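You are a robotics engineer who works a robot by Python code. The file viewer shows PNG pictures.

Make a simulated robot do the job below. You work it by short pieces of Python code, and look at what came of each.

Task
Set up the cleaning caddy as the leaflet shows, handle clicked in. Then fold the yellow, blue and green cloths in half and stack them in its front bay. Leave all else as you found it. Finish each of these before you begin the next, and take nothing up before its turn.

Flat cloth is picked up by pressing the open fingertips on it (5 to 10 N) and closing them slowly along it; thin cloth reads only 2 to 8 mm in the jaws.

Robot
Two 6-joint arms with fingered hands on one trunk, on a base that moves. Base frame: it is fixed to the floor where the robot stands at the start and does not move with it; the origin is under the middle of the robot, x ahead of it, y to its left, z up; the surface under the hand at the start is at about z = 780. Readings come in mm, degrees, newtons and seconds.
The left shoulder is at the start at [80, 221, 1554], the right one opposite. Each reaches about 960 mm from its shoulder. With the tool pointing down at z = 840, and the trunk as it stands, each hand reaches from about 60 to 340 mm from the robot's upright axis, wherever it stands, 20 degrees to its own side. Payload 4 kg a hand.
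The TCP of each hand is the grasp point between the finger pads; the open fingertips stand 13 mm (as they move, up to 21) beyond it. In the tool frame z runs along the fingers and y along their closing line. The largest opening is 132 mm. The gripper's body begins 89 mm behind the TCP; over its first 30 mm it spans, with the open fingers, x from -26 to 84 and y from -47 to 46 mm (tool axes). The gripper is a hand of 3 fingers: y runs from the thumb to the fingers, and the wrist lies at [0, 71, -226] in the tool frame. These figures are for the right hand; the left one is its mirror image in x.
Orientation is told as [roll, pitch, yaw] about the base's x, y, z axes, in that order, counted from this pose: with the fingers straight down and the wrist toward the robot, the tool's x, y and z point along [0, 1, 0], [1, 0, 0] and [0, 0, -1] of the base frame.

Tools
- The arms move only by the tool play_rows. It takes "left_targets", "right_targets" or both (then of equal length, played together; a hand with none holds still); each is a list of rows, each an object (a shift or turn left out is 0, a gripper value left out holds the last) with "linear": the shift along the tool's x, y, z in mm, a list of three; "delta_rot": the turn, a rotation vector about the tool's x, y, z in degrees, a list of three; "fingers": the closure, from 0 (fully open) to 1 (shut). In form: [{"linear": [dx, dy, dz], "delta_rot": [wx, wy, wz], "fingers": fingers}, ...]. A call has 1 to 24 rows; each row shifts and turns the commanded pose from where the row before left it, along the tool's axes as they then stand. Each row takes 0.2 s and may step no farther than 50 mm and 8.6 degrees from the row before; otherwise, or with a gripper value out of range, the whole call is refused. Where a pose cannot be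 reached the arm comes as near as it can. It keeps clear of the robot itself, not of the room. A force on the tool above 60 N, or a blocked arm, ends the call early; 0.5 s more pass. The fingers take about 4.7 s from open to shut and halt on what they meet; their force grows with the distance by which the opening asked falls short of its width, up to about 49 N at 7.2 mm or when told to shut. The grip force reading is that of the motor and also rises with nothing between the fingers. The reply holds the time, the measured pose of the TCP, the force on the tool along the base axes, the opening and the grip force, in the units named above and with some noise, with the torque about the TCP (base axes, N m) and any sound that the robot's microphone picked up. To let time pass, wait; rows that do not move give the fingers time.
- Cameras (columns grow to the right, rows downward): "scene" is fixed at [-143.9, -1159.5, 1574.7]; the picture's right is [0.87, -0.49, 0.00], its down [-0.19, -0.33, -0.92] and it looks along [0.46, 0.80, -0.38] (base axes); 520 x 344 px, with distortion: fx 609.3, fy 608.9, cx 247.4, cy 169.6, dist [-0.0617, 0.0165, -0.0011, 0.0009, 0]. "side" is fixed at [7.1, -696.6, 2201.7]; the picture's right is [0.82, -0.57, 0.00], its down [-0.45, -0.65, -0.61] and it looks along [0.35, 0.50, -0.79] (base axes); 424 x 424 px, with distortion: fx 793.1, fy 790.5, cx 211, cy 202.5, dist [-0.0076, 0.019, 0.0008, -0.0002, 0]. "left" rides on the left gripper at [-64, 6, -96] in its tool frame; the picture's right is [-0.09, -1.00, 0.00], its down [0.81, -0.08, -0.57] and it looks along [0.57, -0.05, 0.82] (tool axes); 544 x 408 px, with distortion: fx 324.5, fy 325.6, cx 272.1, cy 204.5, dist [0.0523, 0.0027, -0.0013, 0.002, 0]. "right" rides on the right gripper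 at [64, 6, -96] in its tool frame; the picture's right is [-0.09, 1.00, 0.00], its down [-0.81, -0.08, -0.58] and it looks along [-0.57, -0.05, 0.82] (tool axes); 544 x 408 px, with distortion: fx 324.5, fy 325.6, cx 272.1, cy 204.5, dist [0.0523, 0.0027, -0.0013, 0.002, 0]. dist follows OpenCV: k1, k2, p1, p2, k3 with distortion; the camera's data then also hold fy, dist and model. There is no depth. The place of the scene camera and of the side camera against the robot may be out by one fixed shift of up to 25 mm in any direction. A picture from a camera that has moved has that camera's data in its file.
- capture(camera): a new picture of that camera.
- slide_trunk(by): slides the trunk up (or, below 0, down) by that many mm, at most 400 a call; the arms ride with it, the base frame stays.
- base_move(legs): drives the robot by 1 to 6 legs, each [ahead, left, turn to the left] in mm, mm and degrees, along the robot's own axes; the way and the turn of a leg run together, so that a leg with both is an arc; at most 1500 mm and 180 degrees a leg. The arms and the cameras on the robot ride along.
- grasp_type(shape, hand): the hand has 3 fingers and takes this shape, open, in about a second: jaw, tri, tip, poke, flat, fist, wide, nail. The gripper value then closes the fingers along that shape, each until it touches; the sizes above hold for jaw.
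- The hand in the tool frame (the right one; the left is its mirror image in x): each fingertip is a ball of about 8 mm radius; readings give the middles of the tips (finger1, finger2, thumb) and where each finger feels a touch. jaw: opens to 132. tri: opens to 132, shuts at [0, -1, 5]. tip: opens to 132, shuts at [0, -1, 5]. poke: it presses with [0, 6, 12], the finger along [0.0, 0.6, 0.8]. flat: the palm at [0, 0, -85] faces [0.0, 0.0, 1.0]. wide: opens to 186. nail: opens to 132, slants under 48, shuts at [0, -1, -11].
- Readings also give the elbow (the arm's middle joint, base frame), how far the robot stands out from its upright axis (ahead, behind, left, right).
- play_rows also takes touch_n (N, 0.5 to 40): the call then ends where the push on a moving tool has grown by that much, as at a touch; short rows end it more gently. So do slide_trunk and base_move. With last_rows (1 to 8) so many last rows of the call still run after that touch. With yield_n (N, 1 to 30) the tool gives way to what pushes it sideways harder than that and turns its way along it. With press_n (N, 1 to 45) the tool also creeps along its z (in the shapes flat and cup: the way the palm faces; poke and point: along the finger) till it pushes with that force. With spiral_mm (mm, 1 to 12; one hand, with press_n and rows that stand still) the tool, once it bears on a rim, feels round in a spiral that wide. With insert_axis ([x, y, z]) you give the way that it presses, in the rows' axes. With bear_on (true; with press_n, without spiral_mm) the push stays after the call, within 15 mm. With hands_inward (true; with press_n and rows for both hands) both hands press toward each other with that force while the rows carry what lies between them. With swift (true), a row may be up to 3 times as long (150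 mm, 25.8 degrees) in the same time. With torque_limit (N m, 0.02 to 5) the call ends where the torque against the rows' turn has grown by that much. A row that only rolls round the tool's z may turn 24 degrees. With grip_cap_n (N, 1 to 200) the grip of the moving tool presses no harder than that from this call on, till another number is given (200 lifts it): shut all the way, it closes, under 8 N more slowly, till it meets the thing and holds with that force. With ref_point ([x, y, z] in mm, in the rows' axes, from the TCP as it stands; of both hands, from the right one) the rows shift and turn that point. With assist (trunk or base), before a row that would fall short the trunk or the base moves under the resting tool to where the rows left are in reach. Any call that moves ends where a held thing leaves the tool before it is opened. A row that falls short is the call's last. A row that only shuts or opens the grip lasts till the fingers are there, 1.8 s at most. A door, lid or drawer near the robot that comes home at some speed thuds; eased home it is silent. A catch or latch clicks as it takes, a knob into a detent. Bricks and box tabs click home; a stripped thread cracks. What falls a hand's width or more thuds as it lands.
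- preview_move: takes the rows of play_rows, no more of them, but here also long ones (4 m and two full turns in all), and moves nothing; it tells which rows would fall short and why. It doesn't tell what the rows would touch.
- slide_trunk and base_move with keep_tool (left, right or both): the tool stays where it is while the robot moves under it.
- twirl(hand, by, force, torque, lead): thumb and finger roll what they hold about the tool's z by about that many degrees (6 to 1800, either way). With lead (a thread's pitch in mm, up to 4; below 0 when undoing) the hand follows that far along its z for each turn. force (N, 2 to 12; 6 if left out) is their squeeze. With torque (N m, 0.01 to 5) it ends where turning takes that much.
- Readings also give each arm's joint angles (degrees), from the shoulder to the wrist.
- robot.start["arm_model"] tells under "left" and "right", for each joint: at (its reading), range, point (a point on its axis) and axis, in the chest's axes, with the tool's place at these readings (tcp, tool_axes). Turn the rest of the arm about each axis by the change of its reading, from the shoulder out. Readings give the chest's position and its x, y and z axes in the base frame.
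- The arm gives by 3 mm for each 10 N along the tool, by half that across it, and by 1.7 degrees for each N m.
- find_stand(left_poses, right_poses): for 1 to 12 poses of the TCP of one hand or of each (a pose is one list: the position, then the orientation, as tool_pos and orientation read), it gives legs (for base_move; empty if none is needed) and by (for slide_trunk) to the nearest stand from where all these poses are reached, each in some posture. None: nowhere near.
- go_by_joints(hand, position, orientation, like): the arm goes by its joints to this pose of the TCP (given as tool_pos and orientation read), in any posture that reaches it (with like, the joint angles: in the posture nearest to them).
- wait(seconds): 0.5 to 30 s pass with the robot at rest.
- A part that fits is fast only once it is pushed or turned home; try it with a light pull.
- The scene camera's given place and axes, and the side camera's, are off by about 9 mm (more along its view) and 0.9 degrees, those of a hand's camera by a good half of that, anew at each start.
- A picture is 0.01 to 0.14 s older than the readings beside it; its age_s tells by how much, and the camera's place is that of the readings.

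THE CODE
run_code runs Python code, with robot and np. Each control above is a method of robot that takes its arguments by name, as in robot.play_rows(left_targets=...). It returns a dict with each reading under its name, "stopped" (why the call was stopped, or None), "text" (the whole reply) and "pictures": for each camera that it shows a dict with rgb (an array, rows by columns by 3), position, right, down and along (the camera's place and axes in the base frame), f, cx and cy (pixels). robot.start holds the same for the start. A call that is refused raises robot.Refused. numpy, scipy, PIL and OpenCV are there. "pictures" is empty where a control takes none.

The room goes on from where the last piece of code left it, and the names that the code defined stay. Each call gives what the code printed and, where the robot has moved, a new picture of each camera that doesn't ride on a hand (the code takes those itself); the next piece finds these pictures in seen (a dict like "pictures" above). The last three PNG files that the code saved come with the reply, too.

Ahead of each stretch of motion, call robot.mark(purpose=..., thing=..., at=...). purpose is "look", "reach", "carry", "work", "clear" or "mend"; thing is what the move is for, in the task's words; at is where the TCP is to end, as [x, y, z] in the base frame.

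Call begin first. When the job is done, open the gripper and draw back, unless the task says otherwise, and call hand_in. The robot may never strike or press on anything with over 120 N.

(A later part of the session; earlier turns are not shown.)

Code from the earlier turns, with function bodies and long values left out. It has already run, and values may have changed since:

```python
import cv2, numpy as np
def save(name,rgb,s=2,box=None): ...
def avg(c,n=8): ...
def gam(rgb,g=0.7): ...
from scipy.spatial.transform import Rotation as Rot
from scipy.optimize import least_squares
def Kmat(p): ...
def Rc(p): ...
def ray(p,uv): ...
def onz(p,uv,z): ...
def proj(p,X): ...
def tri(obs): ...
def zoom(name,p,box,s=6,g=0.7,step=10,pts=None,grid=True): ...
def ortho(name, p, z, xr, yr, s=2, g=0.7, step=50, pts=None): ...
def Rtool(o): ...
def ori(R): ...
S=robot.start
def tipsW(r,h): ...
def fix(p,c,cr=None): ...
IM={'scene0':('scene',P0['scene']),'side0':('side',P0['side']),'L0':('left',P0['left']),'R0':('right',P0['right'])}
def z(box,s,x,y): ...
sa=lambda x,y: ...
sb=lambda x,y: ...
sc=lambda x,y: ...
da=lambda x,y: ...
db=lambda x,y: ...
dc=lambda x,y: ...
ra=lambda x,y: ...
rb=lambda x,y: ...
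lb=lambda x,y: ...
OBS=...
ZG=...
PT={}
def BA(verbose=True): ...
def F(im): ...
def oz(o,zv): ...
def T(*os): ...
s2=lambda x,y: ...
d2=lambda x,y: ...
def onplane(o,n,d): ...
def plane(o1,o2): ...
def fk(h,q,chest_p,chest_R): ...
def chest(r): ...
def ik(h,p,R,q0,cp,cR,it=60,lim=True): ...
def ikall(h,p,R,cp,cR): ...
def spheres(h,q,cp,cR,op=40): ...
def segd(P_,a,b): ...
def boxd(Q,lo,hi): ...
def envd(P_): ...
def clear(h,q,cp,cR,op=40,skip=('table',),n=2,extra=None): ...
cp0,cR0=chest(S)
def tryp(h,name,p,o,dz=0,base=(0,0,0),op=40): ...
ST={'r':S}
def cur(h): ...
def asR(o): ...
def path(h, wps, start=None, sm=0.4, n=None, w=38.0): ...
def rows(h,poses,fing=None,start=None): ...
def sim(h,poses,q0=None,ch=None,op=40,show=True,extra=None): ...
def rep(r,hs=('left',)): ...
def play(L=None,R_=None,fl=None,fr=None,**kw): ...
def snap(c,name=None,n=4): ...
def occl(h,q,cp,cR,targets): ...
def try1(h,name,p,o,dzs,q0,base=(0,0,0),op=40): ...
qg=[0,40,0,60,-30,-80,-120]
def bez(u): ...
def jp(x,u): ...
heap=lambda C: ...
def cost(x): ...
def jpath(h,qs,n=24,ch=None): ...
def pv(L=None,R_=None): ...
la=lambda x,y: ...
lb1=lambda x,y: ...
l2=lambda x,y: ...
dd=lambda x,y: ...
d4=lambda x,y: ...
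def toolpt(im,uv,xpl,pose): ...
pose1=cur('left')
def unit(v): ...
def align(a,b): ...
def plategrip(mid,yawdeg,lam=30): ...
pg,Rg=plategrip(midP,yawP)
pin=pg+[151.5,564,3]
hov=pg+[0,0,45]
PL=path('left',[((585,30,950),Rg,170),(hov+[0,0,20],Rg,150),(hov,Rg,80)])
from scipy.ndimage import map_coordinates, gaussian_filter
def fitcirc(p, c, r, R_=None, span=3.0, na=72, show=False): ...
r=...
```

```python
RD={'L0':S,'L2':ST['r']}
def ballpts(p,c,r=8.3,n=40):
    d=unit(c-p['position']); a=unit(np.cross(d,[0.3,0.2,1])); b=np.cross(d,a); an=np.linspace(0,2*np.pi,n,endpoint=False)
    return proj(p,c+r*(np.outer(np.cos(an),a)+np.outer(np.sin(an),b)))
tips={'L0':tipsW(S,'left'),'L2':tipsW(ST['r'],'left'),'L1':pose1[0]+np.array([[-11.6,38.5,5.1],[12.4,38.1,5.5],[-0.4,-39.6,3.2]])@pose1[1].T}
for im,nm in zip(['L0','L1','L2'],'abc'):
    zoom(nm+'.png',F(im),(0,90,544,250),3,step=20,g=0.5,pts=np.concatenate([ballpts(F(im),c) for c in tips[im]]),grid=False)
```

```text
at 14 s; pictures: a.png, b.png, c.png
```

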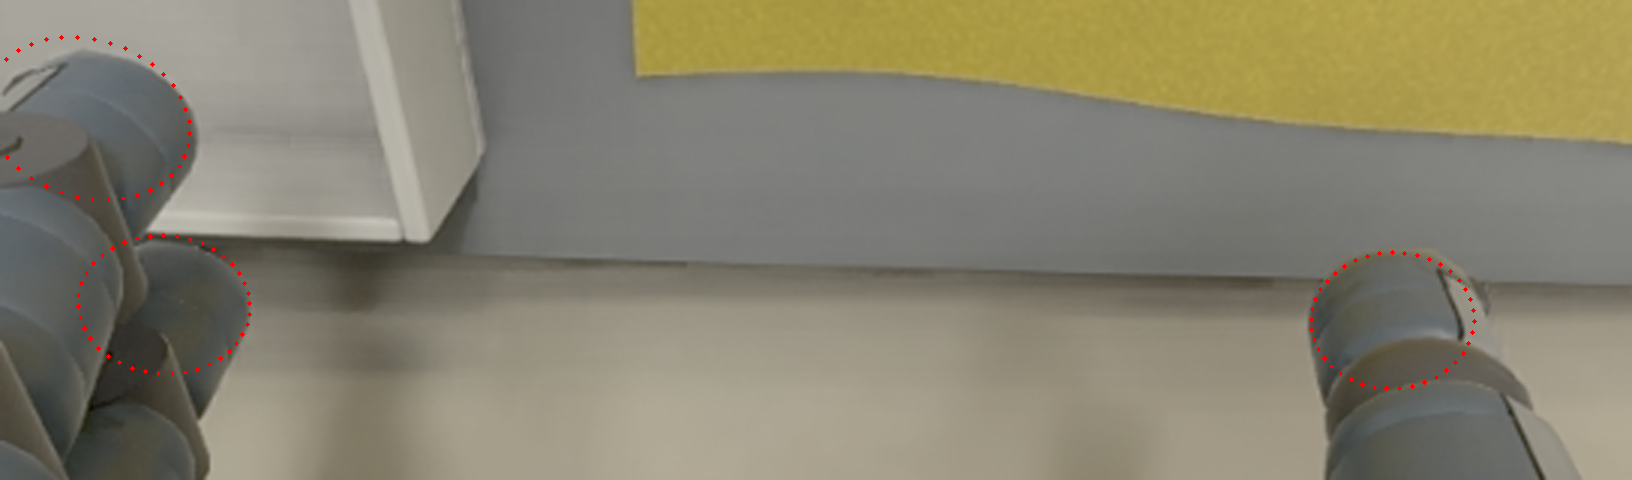

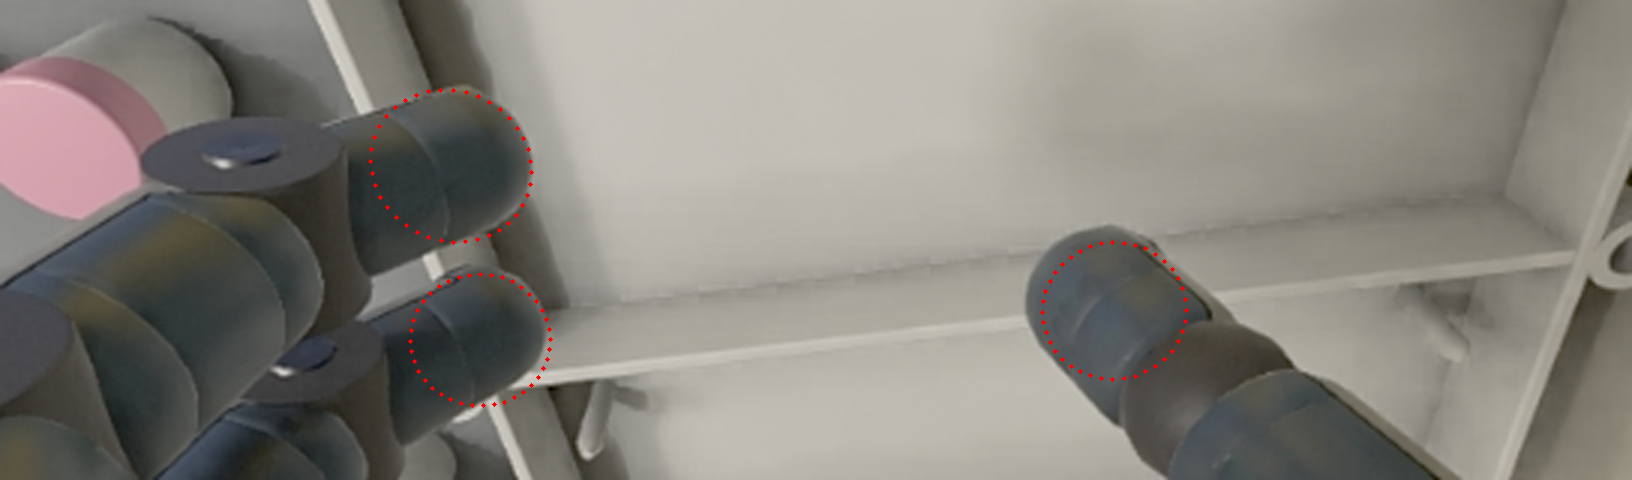

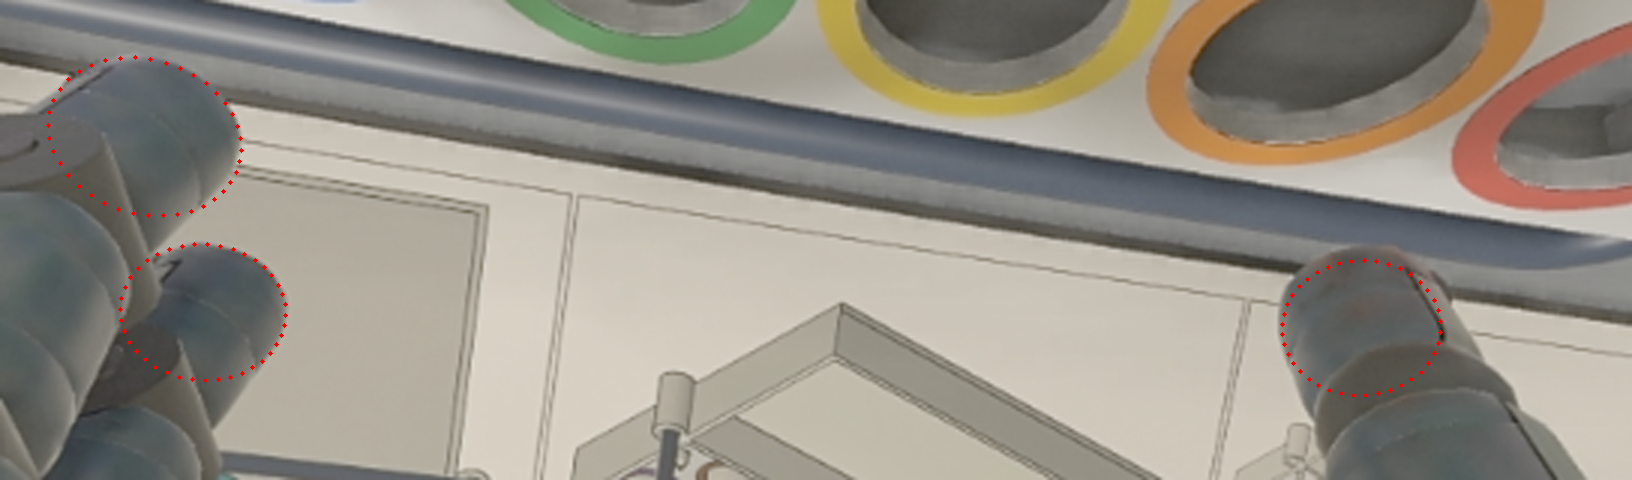

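```python
midP=(PT['h_orange']+PT['h_blue'])/2-[0,0,3.3]; pg,Rg=plategrip(midP,3.05); print(pg)
robot.mark(purpose='reach',thing='caddy insert',at=pg.round().tolist())
PL=path('left',[(pg+[0,0,20],Rg,25),(pg+[0,0,4],Rg,22),(pg+[0,0,-2],Rg,8)],sm=0.2)
r=play(PL,touch_n=3); print(r['left_fingertips'],tipsW(r,'left'))
snap('left','L3',4)
zoom('a.png',F('L3'),(0,0,544,408),2,step=20,g=0.7,pts=proj(F('L3'),[PT[k] for k in ZG['plate']]),grid=False)
```

```text
[ 578.8 -132.6  805.1]
t=17.8 stopped: stopped in row 14 (left hand): the force on the tool changed by as much as was asked; the commanded pose now lies on the row's line, as far along as the tool got {}
  left [580.1, -133.5, 804.7] [29.9, -3.5, -82.6] F [-0.2, 0.9, 1.4] T [-0.19, -0.04, -0.12] w 123.8 g 0.0 q [-47.1, 37.7, 0.0, 37.3, -41.4, -94.3, -19.4]
  extra {'left_touch': [None, [6.9, 76.0, 11.6], None], "left joints allow a turn about the tool's z of": [130.0, -200.0], 'stopped in row 14 (left hand)': "the force on the tool changed by as much as was asked; the commanded pose now lies on the row's line, as far along as the tool got"}
[[-11.4, 70.1, 5.3], [11.3, 70.3, 5.2], [0.3, -71.1, 3.7]] [[ 582.  -204.4  798.7]
 [ 601.4 -201.4  810.1]
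 [ 573.1  -63.   797.3]]
at 18 s; pictures: scene, side, a.png
```

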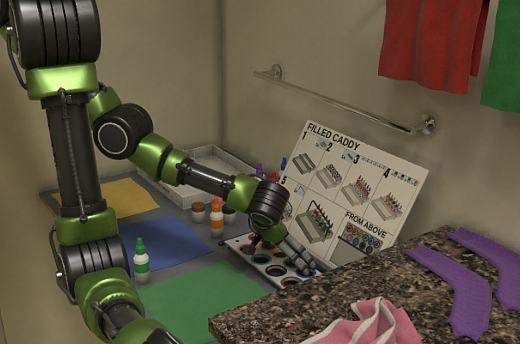

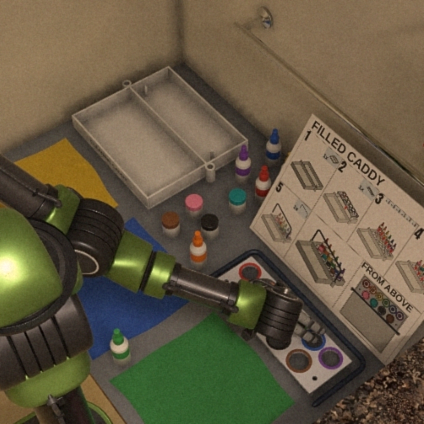

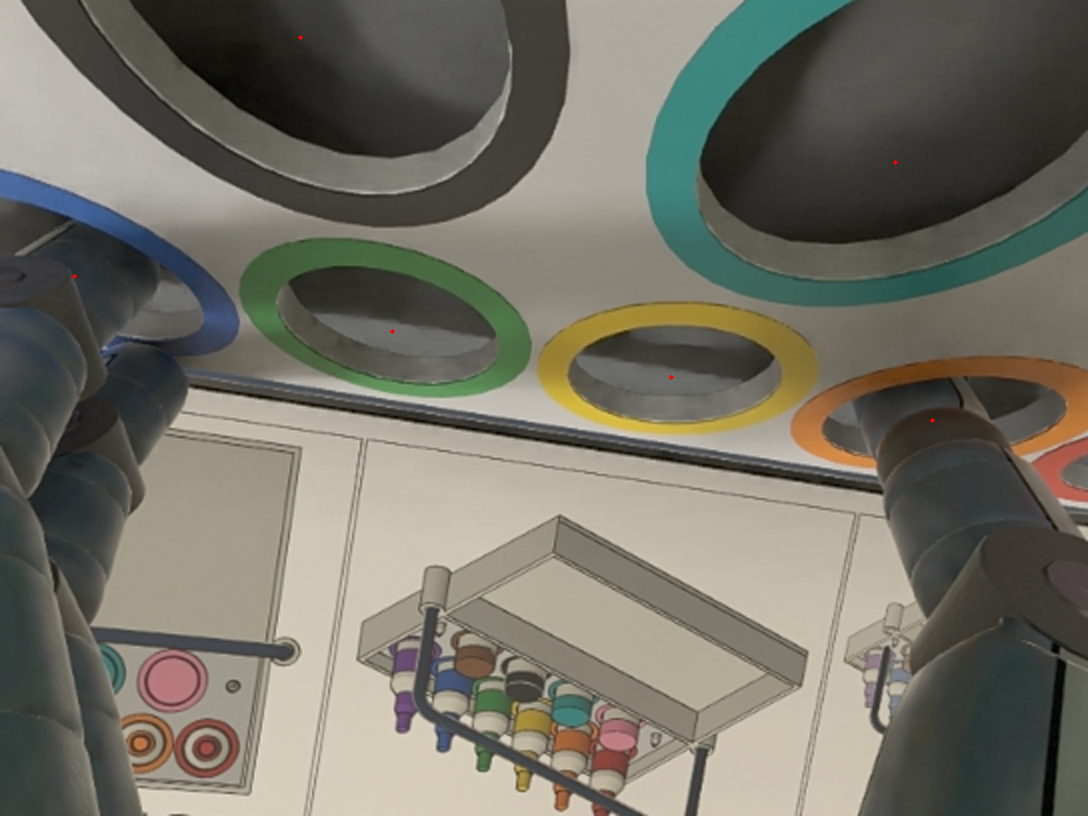

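```python
def grip(h,f,n=1,**kw):
    r=robot.play_rows(**{h+'_targets':[{'fingers':float(f)}]*n},**kw); rep(r,(h,)); print('  tips',r[h+'_fingertips']); return r
r=grip('left',0.21,grip_cap_n=22)
snap('left','L4',4)
zoom('a.png',F('L4'),(0,0,544,408),2,step=20,g=0.7,pts=proj(F('L4'),[PT[k] for k in ZG['plate']]),grid=False)
```

```text
t=19.3 stopped: None {}
  left [580.3, -131.2, 806.4] [30.2, -4.1, -82.5] F [-0.9, 5.4, 5.9] T [-0.51, -0.3, -0.13] w 103.5 g 7.2 q [-46.9, 36.7, 0.0, 39.3, -41.4, -94.5, -19.8]
  extra {'left_mean force': [-0.53, 2.34, 3.69], 'left_touch': [[-11.1, 55.6, 4.8], [7.3, 61.4, 14.8], [-0.3, -54.6, 3.0]], 'right_mean force': [0.08, 0.46, 0.06], "left joints allow a turn about the tool's z of": [130.0, -200.0]}
  tips [[-11.4, 61.7, 5.2], [11.7, 56.5, 6.9], [-0.3, -60.2, 3.4]]
at 19 s; pictures: scene, side, a.png
```

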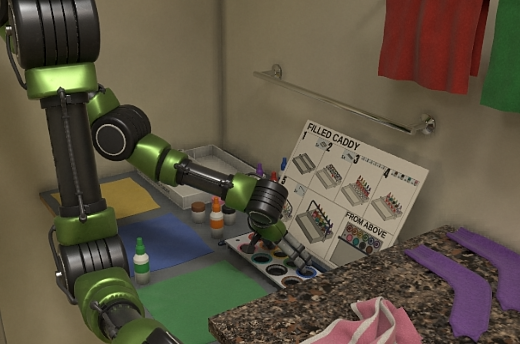

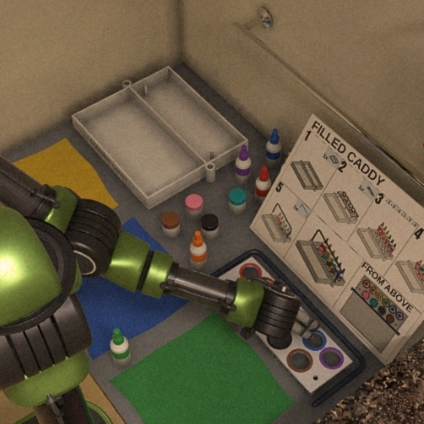

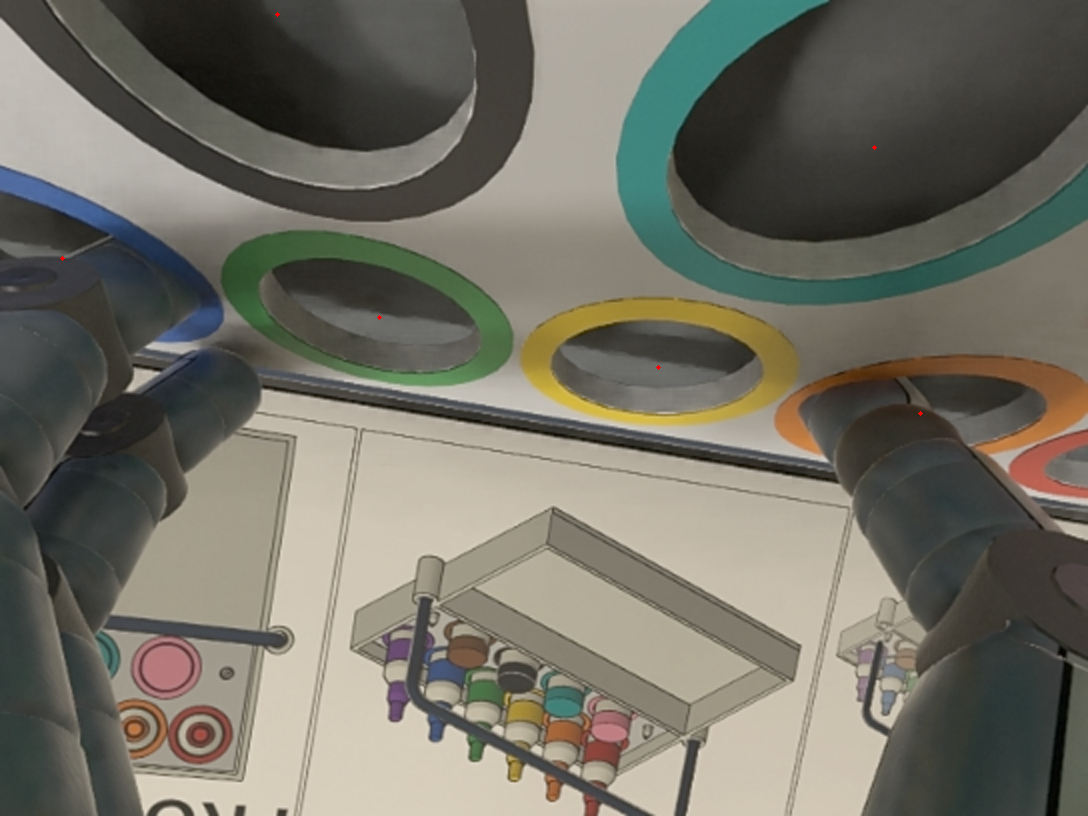

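```python
robot.mark(purpose='carry',thing='caddy insert',at=[730,431,808])
p,R=cur('left')
r=play(path('left',[(p+[0,0,25],R,35)]))
print(r['left_fingertips'])
snap('left','L5',4); snap('side','sideT',6); snap('scene','sceneT',6)
zoom('a.png',F('L5'),(0,0,544,408),2,step=20,g=0.7,grid=False)
zoom('b.png',F('sceneT'),(200,170,350,300),7,grid=False)
```

```text
t=21.1 stopped: None {}
  left [579.5, -133.2, 829.5] [29.9, -3.3, -82.6] F [0.0, 0.5, -1.9] T [-0.14, -0.07, -0.14] w 104.0 g 1.8 q [-47.2, 35.3, 0.0, 45.9, -42.0, -99.2, -23.6]
  extra {'left_touch': [[-11.7, 55.9, 6.8], None, [-0.8, -53.7, 2.6]], "left joints allow a turn about the tool's z of": [140.0, -210.0]}
[[-11.4, 61.7, 5.2], [12.3, 59.8, 5.2], [-0.4, -61.3, 4.3]]
at 21 s; pictures: scene, side, a.png, b.png
```

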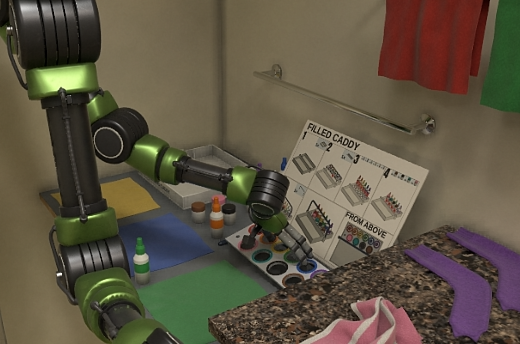

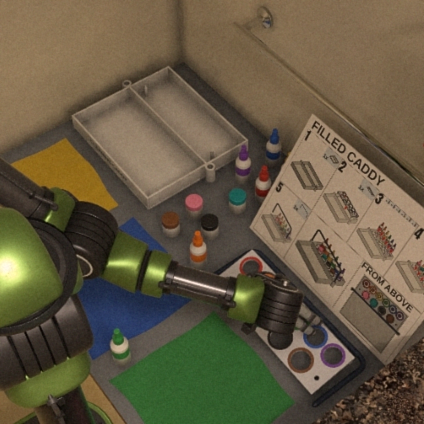

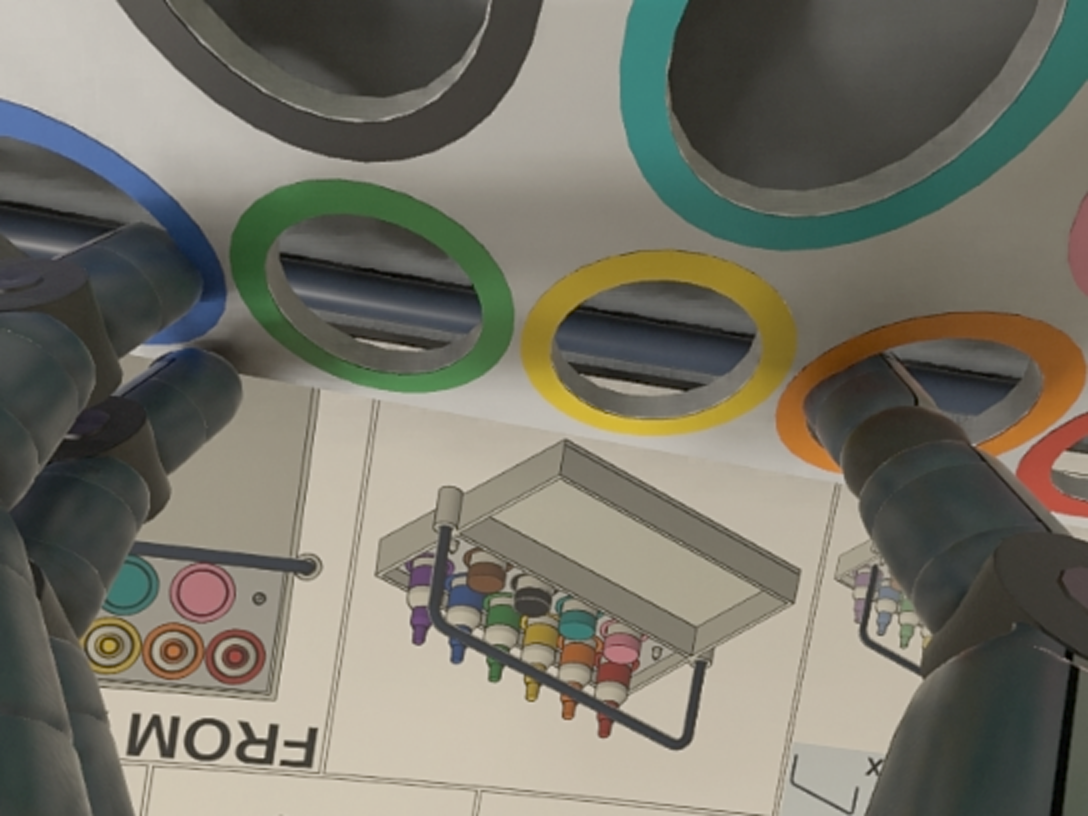

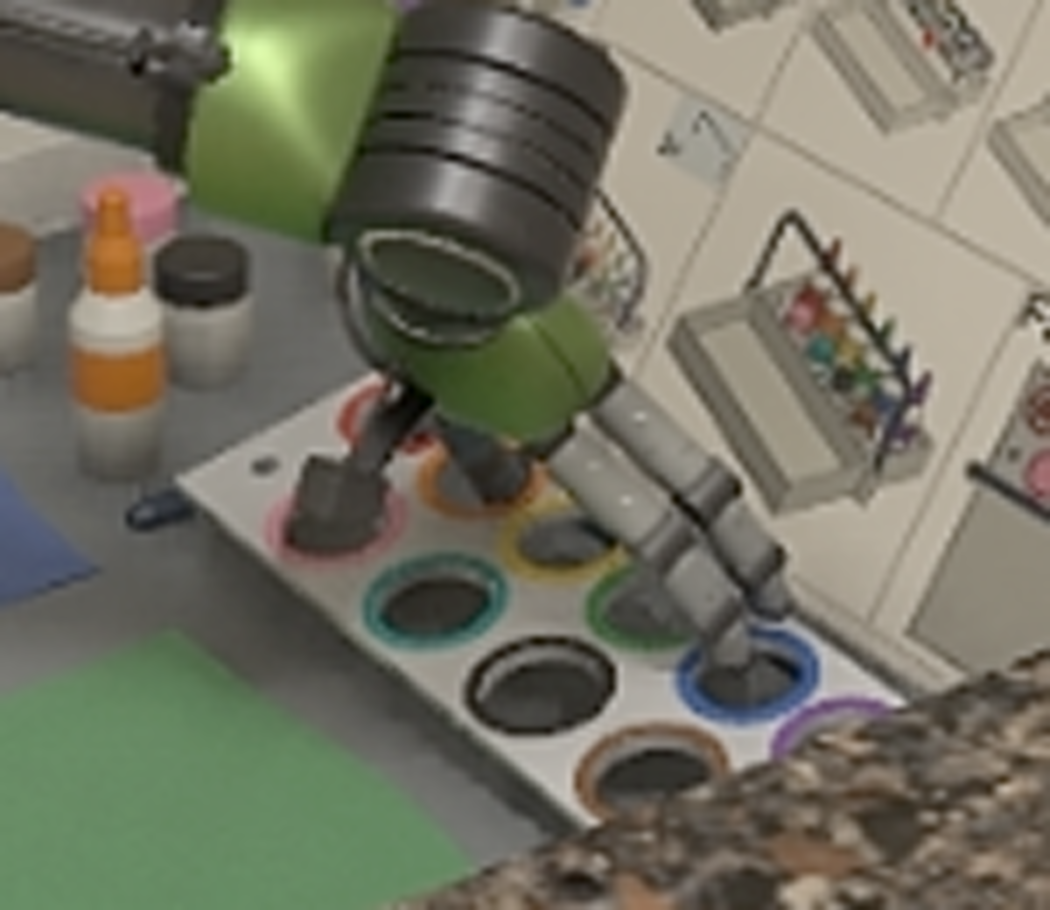

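```python
# plate model: origin at top centre, x to the back, y to the left
a=np.radians(3.05); Rp0=np.array([[np.cos(a),-np.sin(a),0],[np.sin(a),np.cos(a),0],[0,0,1]]); cp_=np.mean([PT[k] for k in['pl_nl','pl_fl','pl_nr','pl_fr']],0)
for k in ZG['plate']: print(k,((PT[k]-cp_)@Rp0).round(1),end='; ')
HM={}
for i,c in enumerate(['red','orange','yellow','green','blue','purple']): HM[c]=(np.array([26.3,122.75-49.1*i,0]),23.6,17.55)
for i,c in enumerate(['pink','teal','black','brown']): HM[c]=(np.array([-25.7,90-60*i,0]),25.3,19.2)
def edgefit(views,model,t,R,spans=(4,3,2,1.2,1.2),free=(0,1,2,3,4,5)):
    # model: list of (points Nx3, normals Nx3) in the body frame
    t=np.array(t,float); R=np.array(R)
    for span in spans:
        obs=[]
        for p,wt in views:
            img=p['rgb'].astype(float); X=np.concatenate([m[0] for m in model]); N=np.concatenate([m[1] for m in model]); rs=np.linspace(-span,span,31)
            W=(X[:,None,:]+N[:,None,:]*rs[None,:,None])@R.T+t; uv=proj(p,W.reshape(-1,3)).reshape(len(X),-1,2)
            ok=((uv[...,0]>1)&(uv[...,0]<img.shape[1]-2)&(uv[...,1]>1)&(uv[...,1]<img.shape[0]-2)).all(1)&((W[:,15]-p['position'])@p['along']>20)
            v=np.stack([map_coordinates(img[...,k],[uv[...,1],uv[...,0]],order=3,mode='nearest') for k in range(3)],-1)
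            g=gaussian_filter(np.linalg.norm(np.gradient(v,axis=1),axis=2),(0,1.5)); j=g.argmax(1); w=g.max(1); ok&=(j>0)&(j<30)&(np.ptp(v,axis=1).max(1)>12)
            if not ok.any(): continue
            i=np.where(ok)[0]; tan=np.cross(N[i],[0,0,1]); a_=proj(p,X[i]@R.T+t); b_=proj(p,(X[i]+0.3*tan)@R.T+t); d=b_-a_; d/=np.linalg.norm(d,axis=1)[:,None]
            obs.append((p,wt,X[i],uv[i,j[i]],np.c_[-d[:,1],d[:,0]]))
        def un(x):
            y=np.zeros(6); y[list(free)]=x; return t+y[:3],Rot.from_rotvec(np.radians(y[3:])).as_matrix()@R
        def res(x):
            t2,R2=un(x); return np.concatenate([wt*((proj(p,X@R2.T+t2)-uv)*n).sum(1) for p,wt,X,uv,n in obs])
        s=least_squares(res,np.zeros(len(free)),loss='cauchy',f_scale=max(0.5,span/1.5)); t,R=un(s.x)
    return t,R,len(s.fun),float(np.median(np.abs(s.fun)))
def ringmodel(cols=None,inner=False):
    an=np.linspace(0,2*np.pi,60,endpoint=False); D=np.c_[np.cos(an),np.sin(an),0*an]; M=[]
    for c in (cols or HM):
        M.append((HM[c][0]+D*HM[c][1],D))
        if inner: M.append((HM[c][0]+D*HM[c][2],D))
    return M
def eul(R): return Rot.from_matrix(R).as_euler('xyz',degrees=True).round(2).tolist()
print()
for im in['L2','L3','L4']:
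    t,R,n,e=edgefit([(F(im),1)],ringmodel(inner=True),cp_,Rp0,spans=(2.5,2.5,2,1.2,1.2)); print(im,t,eul(R),n,e)
def pnp_rings(im,pts,t,R):
    p=F(im); ks=list(pts)
    def res(x):
        R2=Rot.from_rotvec(np.radians(x[3:])).as_matrix()@R; out=[]
        for k in ks:
            for uv,ri in pts[k]:
                d=R2.T@ray(p,uv)[0]; o=R2.T@(p['position']-t-x[:3]); X=o-d*o[2]/d[2]; out.append(np.linalg.norm(X-HM[k][0])-HM[k][ri])
        return out
    s=least_squares(res,np.zeros(6)); return t+s.x[:3],Rot.from_rotvec(np.radians(s.x[3:])).as_matrix()@R
h=lambda l,ri=1:[((x/2,y/2),ri) for x,y in l]
t,R=pnp_rings('L5',{'green':h([(230,260),(325,179),(513,310),(420,392)]),'yellow':h([(522,345),(660,250),(796,340),(650,435)]),'orange':h([(777,415),(965,311),(1084,370)]),'teal':h([(621,90),(810,248),(1050,105)]),'black':h([(120,0),(365,161),(541,0)])},cp_+[0,0,15],Rp0)
t,R,n,e=edgefit([(F('L5'),1)],ringmodel(inner=True),t,R,spans=(2,1.2,1.2)); print('L5',t,eul(R),n,e)
print('tips in plate frame',(tipsW(ST['r'],'left')-t)@R); print('leg feet z',[(t+R@np.array([x,y,-21]))[2].round(1) for x in(-50,50) for y in(-148,148)])
```

```text
pl_nl [-54.3 152.6   0. ]; pl_fl [ 54.2 152.6  -0.1]; pl_nr [ -54.5 -152.5    0.2]; pl_fr [  54.5 -152.7   -0.1]; pl_hl [-26.  135.7  -0. ]; pl_hr [ -26.  -135.3    0. ]; h_red [ 26.1 123.5   0.2]; h_orange [26.2 74.  -0.1]; h_yellow [26.1 24.9 -0. ]; h_green [ 26.3 -24.2   0. ]; h_blue [ 26.2 -73.4   0. ]; h_purple [  26.2 -123.1    0. ]; h_pink [-26.   90.6  -0. ]; h_teal [-26.   30.5   0.1]; h_black [-26.  -29.8   0.1]; h_brown [-25.9 -90.1   0.1]; 
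L2 [ 549.5 -134.   800.8] [-0.37, -1.49, 2.75] 534 0.5991539147102697
L3 [ 550.  -134.1  801.6] [-0.06, -0.8, 3.0] 527 0.8339704942084993
L4 [ 550.  -135.   803.5] [-0.06, 1.29, 3.15] 514 0.8655019118581125
L5 [ 549.3 -137.1  817. ] [1.95, -12.67, 2.9] 510 1.0593548356929032
tips in plate frame [[ 28.6 -60.1   1.6]
 [ 51.  -55.7   8.4]
 [ 27.8  63.3  -3.2]]
leg feet z [np.float64(780.6), np.float64(790.5), np.float64(802.6), np.float64(812.4)]
at 21 s; pictures: none, as the robot has not moved
```

```python
robot.mark(purpose='mend',thing='caddy insert',at=[579,-133,803])
p,R=cur('left')
mid2=midP+[0,-1,-2.7]; pg2,Rg2=plategrip(mid2,3.0,lam=38); print(pg2)
PL=path('left',[(pg+[0.5,-1,2.5],R,35)],sm=0.3); n1=len(PL)
PL+=path('left',[(pg2+[0,0,0.5],Rg2,8)],start=PL[-1],sm=0.2,w=12)
r=play(PL,fl=[0.21]*n1+[0.12]*(len(PL)-n1)); print(r['left_fingertips'])
snap('left','L6',4)
t,R,n,e=edgefit([(F('L6'),1)],ringmodel(),cp_+[0,-2,0],Rp0,spans=(3,2.5,2,1.2,1.2)); print('L6',t,eul(R),n,e); print((tipsW(r,'left')-t)@R)
def showfit(name,im,t,R,box=(0,0,544,408),s=2):
    X=np.concatenate([m[0] for m in ringmodel(inner=True)])[::3]@R.T+t; p=F(im); X=X[(X-p['position'])@p['along']>20]
    zoom(name,p,box,s,grid=False,pts=proj(p,X))
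showfit('a.png','L6',t,R)
```

```text
[ 577.9 -133.7  802.8]
t=21.9 stopped: stopped in row 2 (left hand): the held thing left the tool; the commanded pose is now the measured one {}
  left [580.4, -133.0, 824.5] [29.9, -3.3, -82.6] F [-0.4, 0.2, -0.4] T [-0.06, -0.03, -0.11] w 105.1 g 0.0 q [-47.1, 35.8, 0.0, 44.2, -41.9, -98.2, -22.8]
  extra {"left joints allow a turn about the tool's z of": [140.0, -210.0], 'stopped in row 2 (left hand)': 'the held thing left the tool; the commanded pose is now the measured one'}
[[-12.2, 60.3, 5.1], [12.3, 60.0, 6.0], [-0.4, -61.3, 4.3]]
L6 [ 549.5 -134.8  800.8] [0.0, -0.46, 2.89] 134 0.6944834447701336
[[ 27.9 -61.   16.5]
 [ 49.5 -58.3  27.7]
 [ 28.1  61.2  16.1]]
at 22 s; pictures: scene, side, a.png
```

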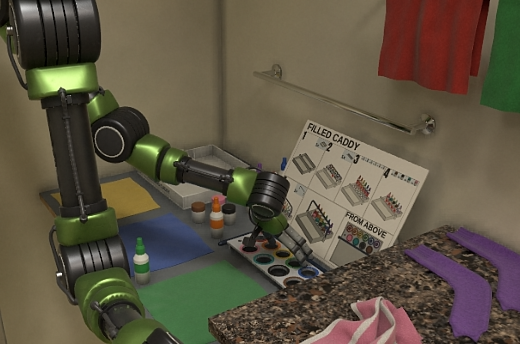

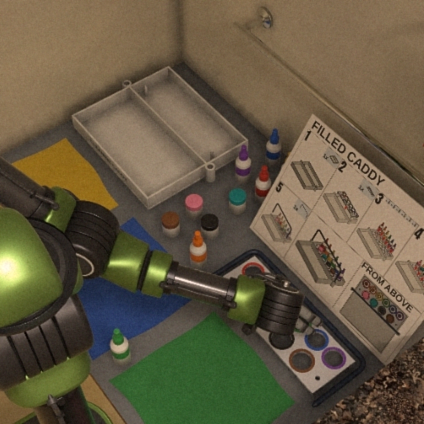

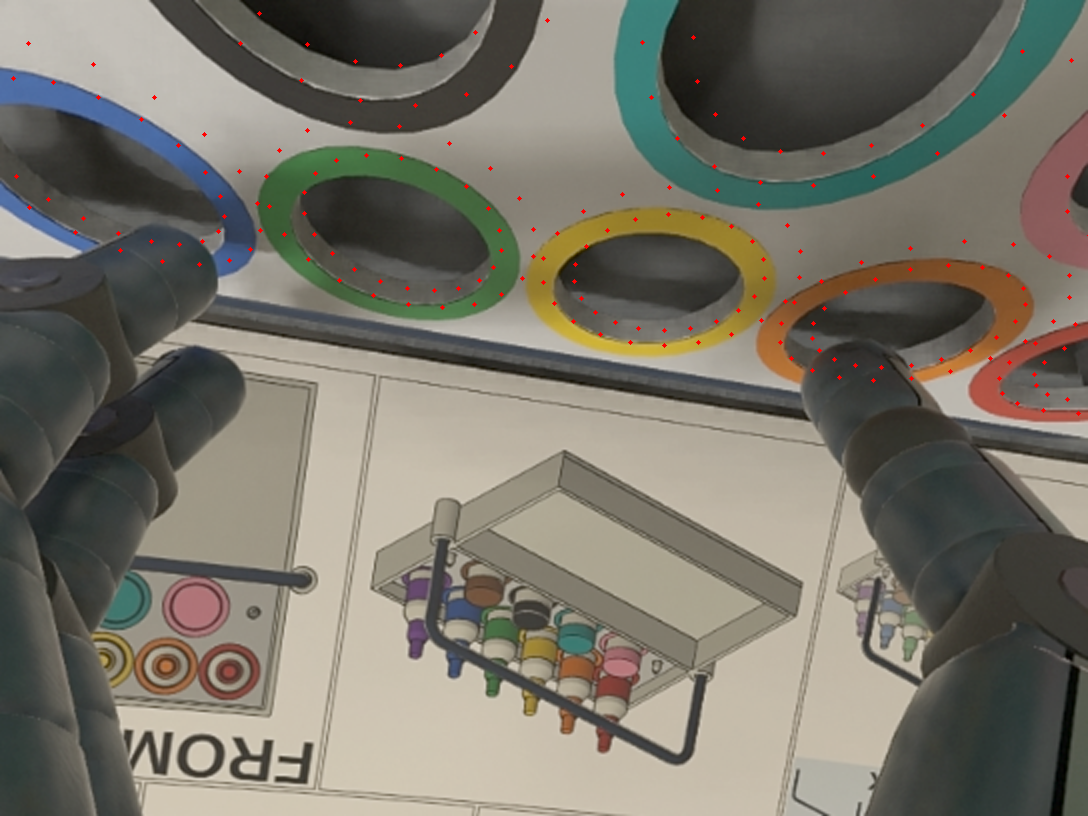

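```python
h=lambda l,ri=1:[((x/2,y/2),ri) for x,y in l]
t,R=pnp_rings('L6',{'green':h([(259,207),(355,146),(519,260),(425,319)]),'yellow':h([(527,280),(655,208),(775,283),(650,355)]),'orange':h([(758,337),(935,259),(1032,303)]),'teal':h([(614,55),(770,209),(1070,30)]),'black':h([(152,0),(390,132),(545,0)]),'red':h([(969,380),(1060,420)])},cp_,Rp0); print(t,eul(R))
t,R,n,e=edgefit([(F('L6'),1)],ringmodel(),t,R,spans=(1.5,1,1)); print('L6',t,eul(R),n,e)
for im,t0 in[('L2',cp_),('L3',cp_)]:
    t2,R2,n,e=edgefit([(F(im),1)],ringmodel(),t0,Rp0,spans=(2,1.5,1,1)); print(im,t2,eul(R2),n,e)
showfit('a.png','L6',t,R)
tP,RP=t,R
def plategrip2(t,R,lam=39,depth=6.8,back=2.5):
    n=R[:,0]; u=-R[:,1]; k=R[:,2]; l=np.radians(lam)
    G=np.array([np.cos(l)*n+np.sin(l)*k,u,np.sin(l)*n-np.cos(l)*k]).T
    G=align(G@np.array([-12,79,1.2]),u)@G
    mid=t+R@((HM['yellow'][0]+HM['blue'][0])/2+[back,0,-depth])
    return mid-G@np.array([-6,-0.3,4.6]),G
Rl=Rot.from_euler('z',eul(R)[2],degrees=True).as_matrix()
pg,Rg=plategrip2([t[0],t[1],801.6],Rl); print(pg,ori(Rg),'B',(pg+Rg@[12,39,5.2]-t)@Rl)
for n,p in [('pick',pg),('pick up',pg+[10,0,135]),('place',pg+[151.5,564,3])]: try1('left',n,p,Rg,(-150,),qg,op=70)
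```

```text
[ 554.8 -136.5  801. ] [-0.2, -0.48, 2.6]
L6 [ 554.6 -136.7  801.1] [-0.09, -0.64, 2.69] 300 0.47752744100390354
L2 [ 549.6 -134.1  800.9] [-0.21, -1.16, 2.93] 277 0.3180845191520663
L3 [ 549.4 -134.2  802.1] [-0.01, -0.43, 3.02] 258 0.39237946336351126
[ 586.2 -159.1  802.1] [ 38.7  -6.1 -81.1] B [ 47.2 -60.7   8.6]
pick  -150 [-50.  48.  14. -45. -85.  -1.]  [(40, 'table', 'cam'), (51, 'leaflet', 'fing')]
pick up  -150 [ -50.   36.   60.  -48. -108.  -26.]  [(110, 'leaflet', 'fing'), (127, 'counter', 'fing')]
place  -150 [ 12.  28.  51. -45. -51. -56.]  [(42, 'table', 'cam'), (65, 'bwall', 'fing')]
at 22 s; pictures: a.png
```

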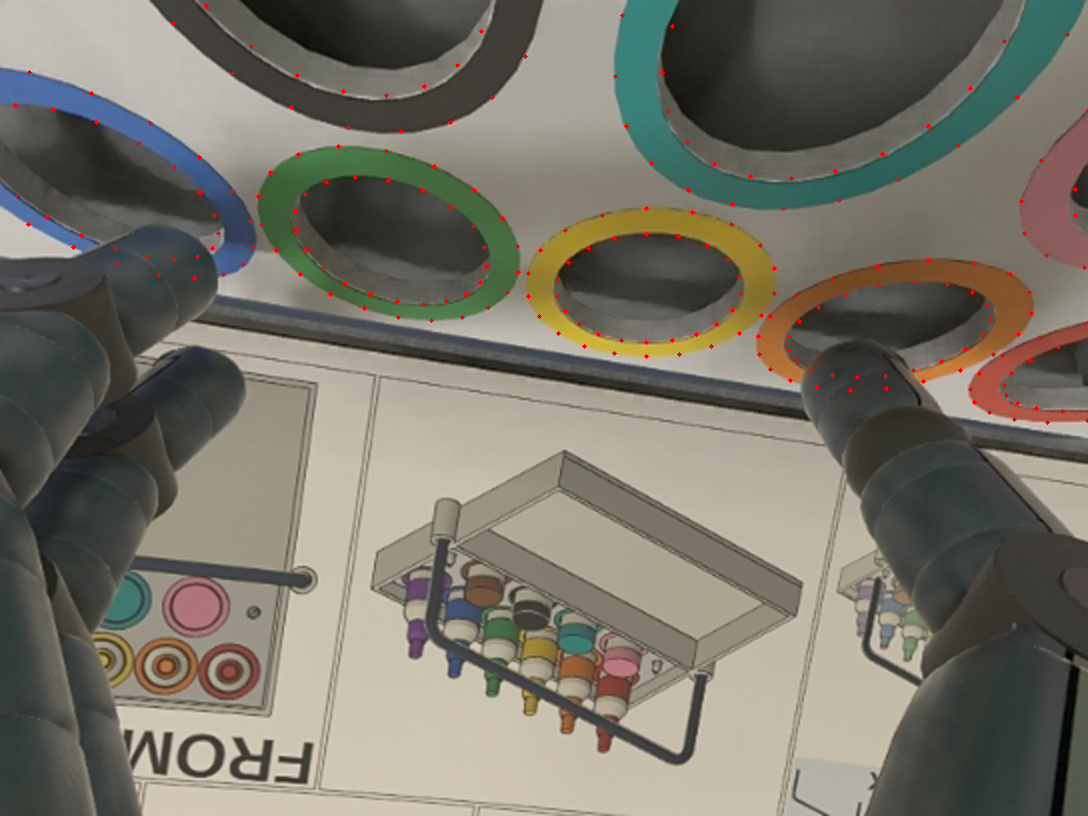

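```python
def plategrip2(t,R,lam=39,depth=6.8,back=2.5):
    n=R[:,0]; u=-R[:,1]; k=R[:,2]; l=np.radians(lam)
    G=np.array([np.cos(l)*n+np.sin(l)*k,u,np.sin(l)*n-np.cos(l)*k]).T
    G=align(G@np.array([-12,79,1.2]),u)@G
    mid=t+R@((HM['orange'][0]+HM['green'][0])/2+[back,0,-depth])
    return mid-G@np.array([-6,-0.3,4.6]),G
pg,Rg=plategrip2([tP[0],tP[1],801.6],Rl); print(pg,ori(Rg))
for n,p in [('pick',pg),('pick up',pg+[10,0,135]),('place',pg+[147,566,3])]: try1('left',n,p,Rg,(-150,),qg,op=70)
robot.mark(purpose='mend',thing='caddy insert',at=pg.round().tolist())
r=play(path('left',[(pg+[0,0,22],Rg,25)]),fl=0.41); print((tipsW(r,'left')-tP)@Rl)
r=play(path('left',[(pg+[0,0,4],Rg,22),(pg+[0,0,-2],Rg,8)],sm=0.2),touch_n=3); print((tipsW(r,'left')-[tP[0],tP[1],801.6])@Rl)
snap('left','L7',4); showfit('a.png','L7',tP,RP)
```

```text
[ 583.9 -110.1  802.1] [ 38.7  -6.1 -81.1]
pick  -150 [-47.  31.  45. -46. -93. -13.]  [(39, 'table', 'cam'), (50, 'leaflet', 'fing')]
pick up  -150 [ -47.   29.   72.  -50. -109.  -32.]  [(110, 'leaflet', 'fing'), (174, 'table', 'cam')]
place  -150 [ 17.  30.  48. -43. -47. -60.]  [(42, 'table', 'cam'), (69, 'bwall', 'fing')]
t=23.8 stopped: None {}
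  left [583.6, -110.2, 824.5] [38.6, -6.0, -81.3] F [-0.1, 0.0, -1.0] T [-0.03, -0.06, -0.12] w 78.1 g 0.0 q [-47.3, 28.7, 0.0, 53.4, -46.3, -96.6, -17.1]
  extra {"left joints allow a turn about the tool's z of": [140.0, -190.0]}
[[ 28.5 -23.4  16.9]
 [ 48.7 -20.3  31.7]
 [ 27.5  71.9  14.9]]
t=26.1 stopped: stopped in row 9 (left hand): the force on the tool changed by as much as was asked; the commanded pose now lies on the row's line, as far along as the tool got {}
  left [583.9, -110.1, 803.6] [38.9, -6.2, -80.8] F [0.0, 0.4, -0.7] T [-0.08, -0.07, -0.15] w 77.4 g 0.1 q [-47.3, 30.2, 0.0, 47.1, -46.0, -93.5, -13.1]
  extra {"left joints allow a turn about the tool's z of": [140.0, -190.0], 'stopped in row 9 (left hand)': "the force on the tool changed by as much as was asked; the commanded pose now lies on the row's line, as far along as the tool got"}
[[ 29.3 -23.3  -4.4]
 [ 48.1 -19.5  10.6]
 [ 27.4  71.9  -6.6]]
at 26 s; pictures: scene, side, a.png
```

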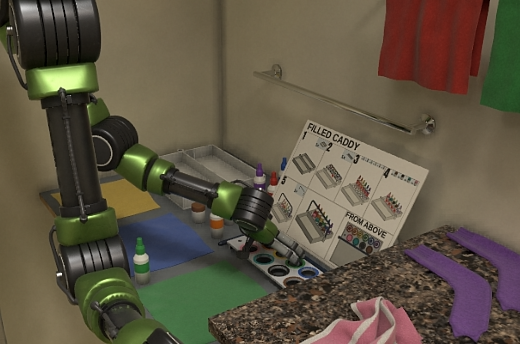

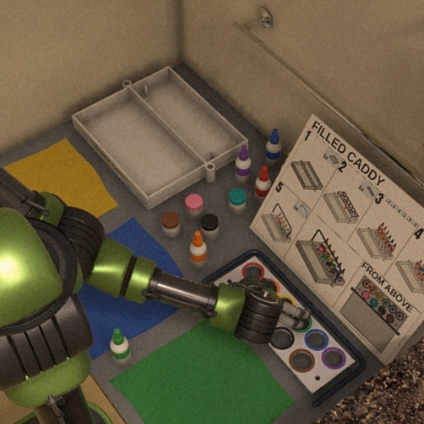

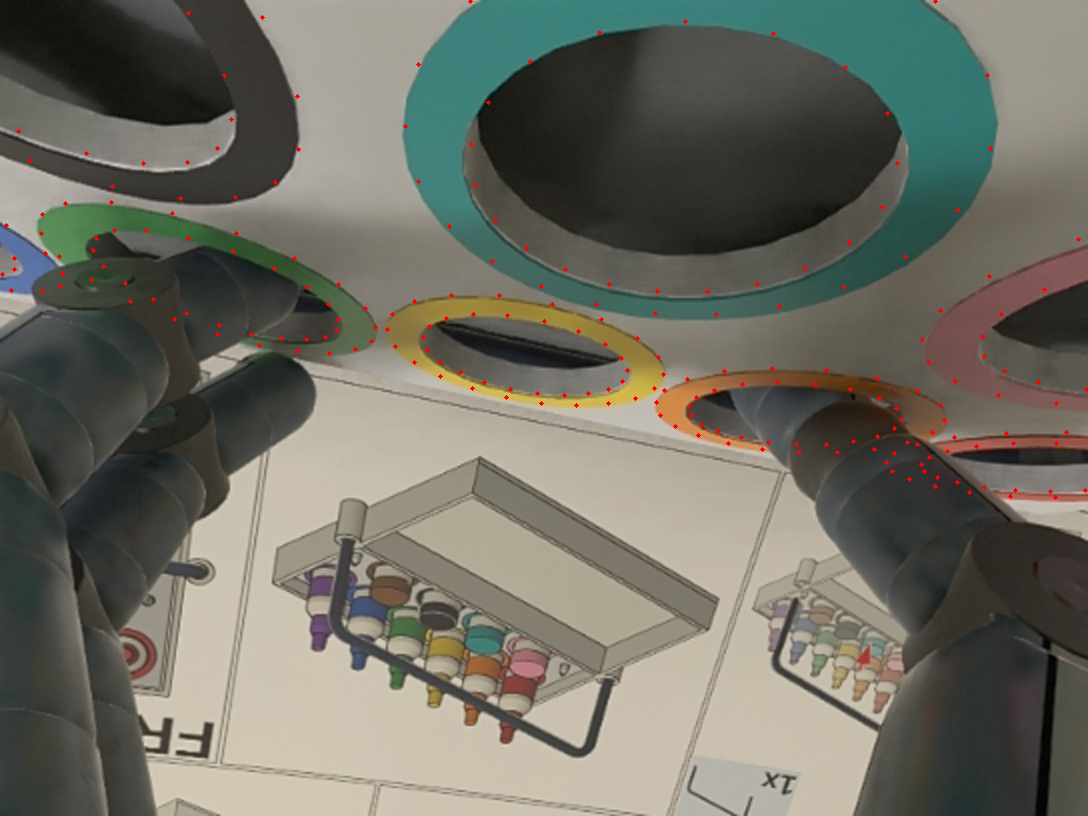

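```python
p,R=cur('left')
rw=rows('left',[(p,R),(p-[0,0,1],R),(p-[0,0,2.2],R)],[0.5,0.5,0.5])+[{'fingers':0.68}]
r=rep(robot.play_rows(left_targets=rw,grip_cap_n=28)); print(r['left_fingertips'])
snap('left','L8',4)
t,R,n,e=edgefit([(F('L8'),1)],ringmodel(),tP,RP,spans=(3,2.5,1.5,1,1)); print(t,eul(R),n,e); print((tipsW(r,'left')-t)@R); showfit('a.png','L8',t,R)
```

```text
t=28.2 stopped: None {}
  left [584.3, -111.2, 804.4] [39.2, -6.8, -81.0] F [-0.1, 0.4, 6.0] T [-0.3, -0.19, -0.22] w 55.4 g 10.8 q [-47.3, 30.1, 0.0, 47.4, -46.0, -93.1, -12.8]
  extra {'left_touch': [[-11.1, 31.3, 5.6], [6.7, 33.2, 14.1], [-0.7, -30.3, 3.8]], "left joints allow a turn about the tool's z of": [140.0, -190.0]}
[[-12.4, 37.8, 4.4], [11.7, 33.3, 4.3], [-0.6, -35.6, 4.1]]
[ 554.5 -138.4  802.1] [-0.05, -0.39, 2.75] 251 0.29522481514495397
[[ 28.5 -13.6  -4.6]
 [ 46.4  -5.3  10. ]
 [ 29.3  60.7  -5.6]]
at 28 s; pictures: scene, side, a.png
```

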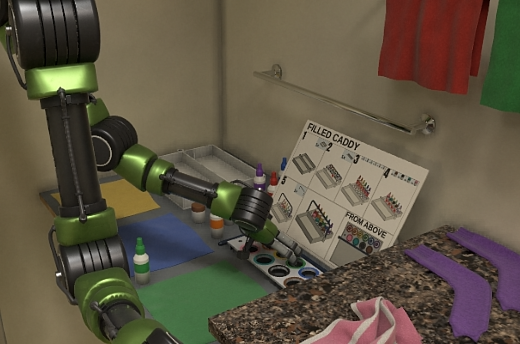

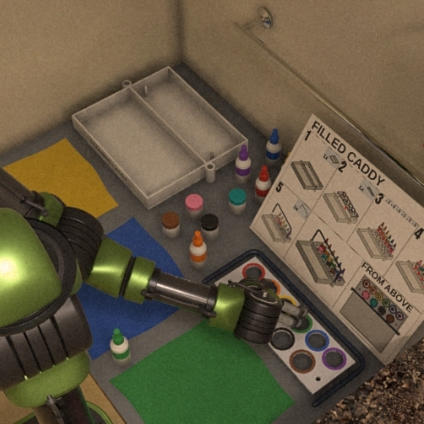

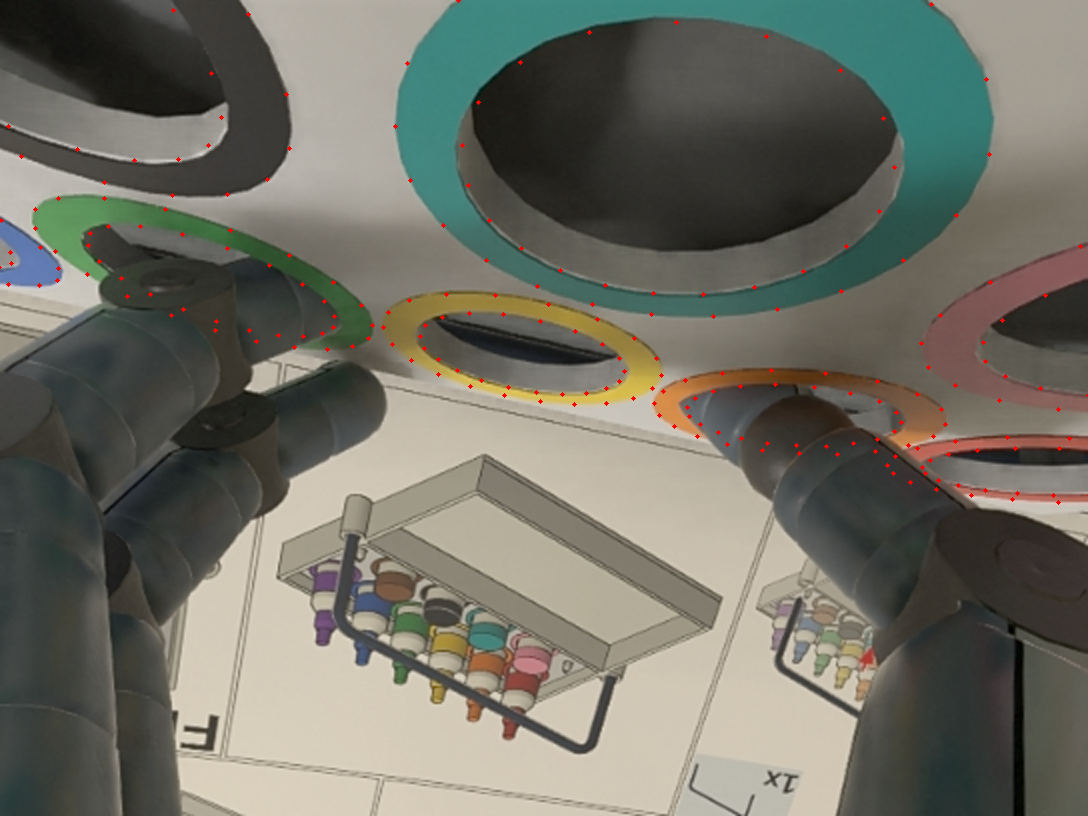

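```python
r=grip('left',1.0,grip_cap_n=35)
snap('left','L8',4)
t,R,n,e=edgefit([(F('L8'),1)],ringmodel(),t,R,spans=(2.5,1.5,1,1)); print(t,eul(R),n,e); print((tipsW(r,'left')-t)@R); showfit('a.png','L8',t,R)
```

```text
t=29.1 stopped: None {}
  left [584.3, -111.3, 804.6] [39.3, -6.9, -81.1] F [-0.4, 0.5, 5.7] T [-0.37, -0.25, -0.3] w 54.6 g 17.7 q [-47.3, 29.9, 0.0, 47.7, -46.0, -93.0, -12.9]
  extra {'left_mean force': [-0.38, 0.3, 5.86], 'left_touch': [[-10.6, 31.9, 4.9], [6.8, 33.4, 14.2], [-0.6, -30.4, 4.0]], 'right_mean force': [0.17, 0.64, 0.09], "left joints allow a turn about the tool's z of": [140.0, -190.0]}
  tips [[-12.5, 36.1, 4.7], [11.2, 33.1, 5.3], [0.0, -35.6, 3.0]]
[ 554.5 -138.6  802.1] [-0.05, -0.42, 2.72] 255 0.32245832397200824
[[ 28.3 -11.9  -4.9]
 [ 46.5  -5.2   9.1]
 [ 29.1  60.9  -4.3]]
at 29 s; pictures: scene, side, a.png
```

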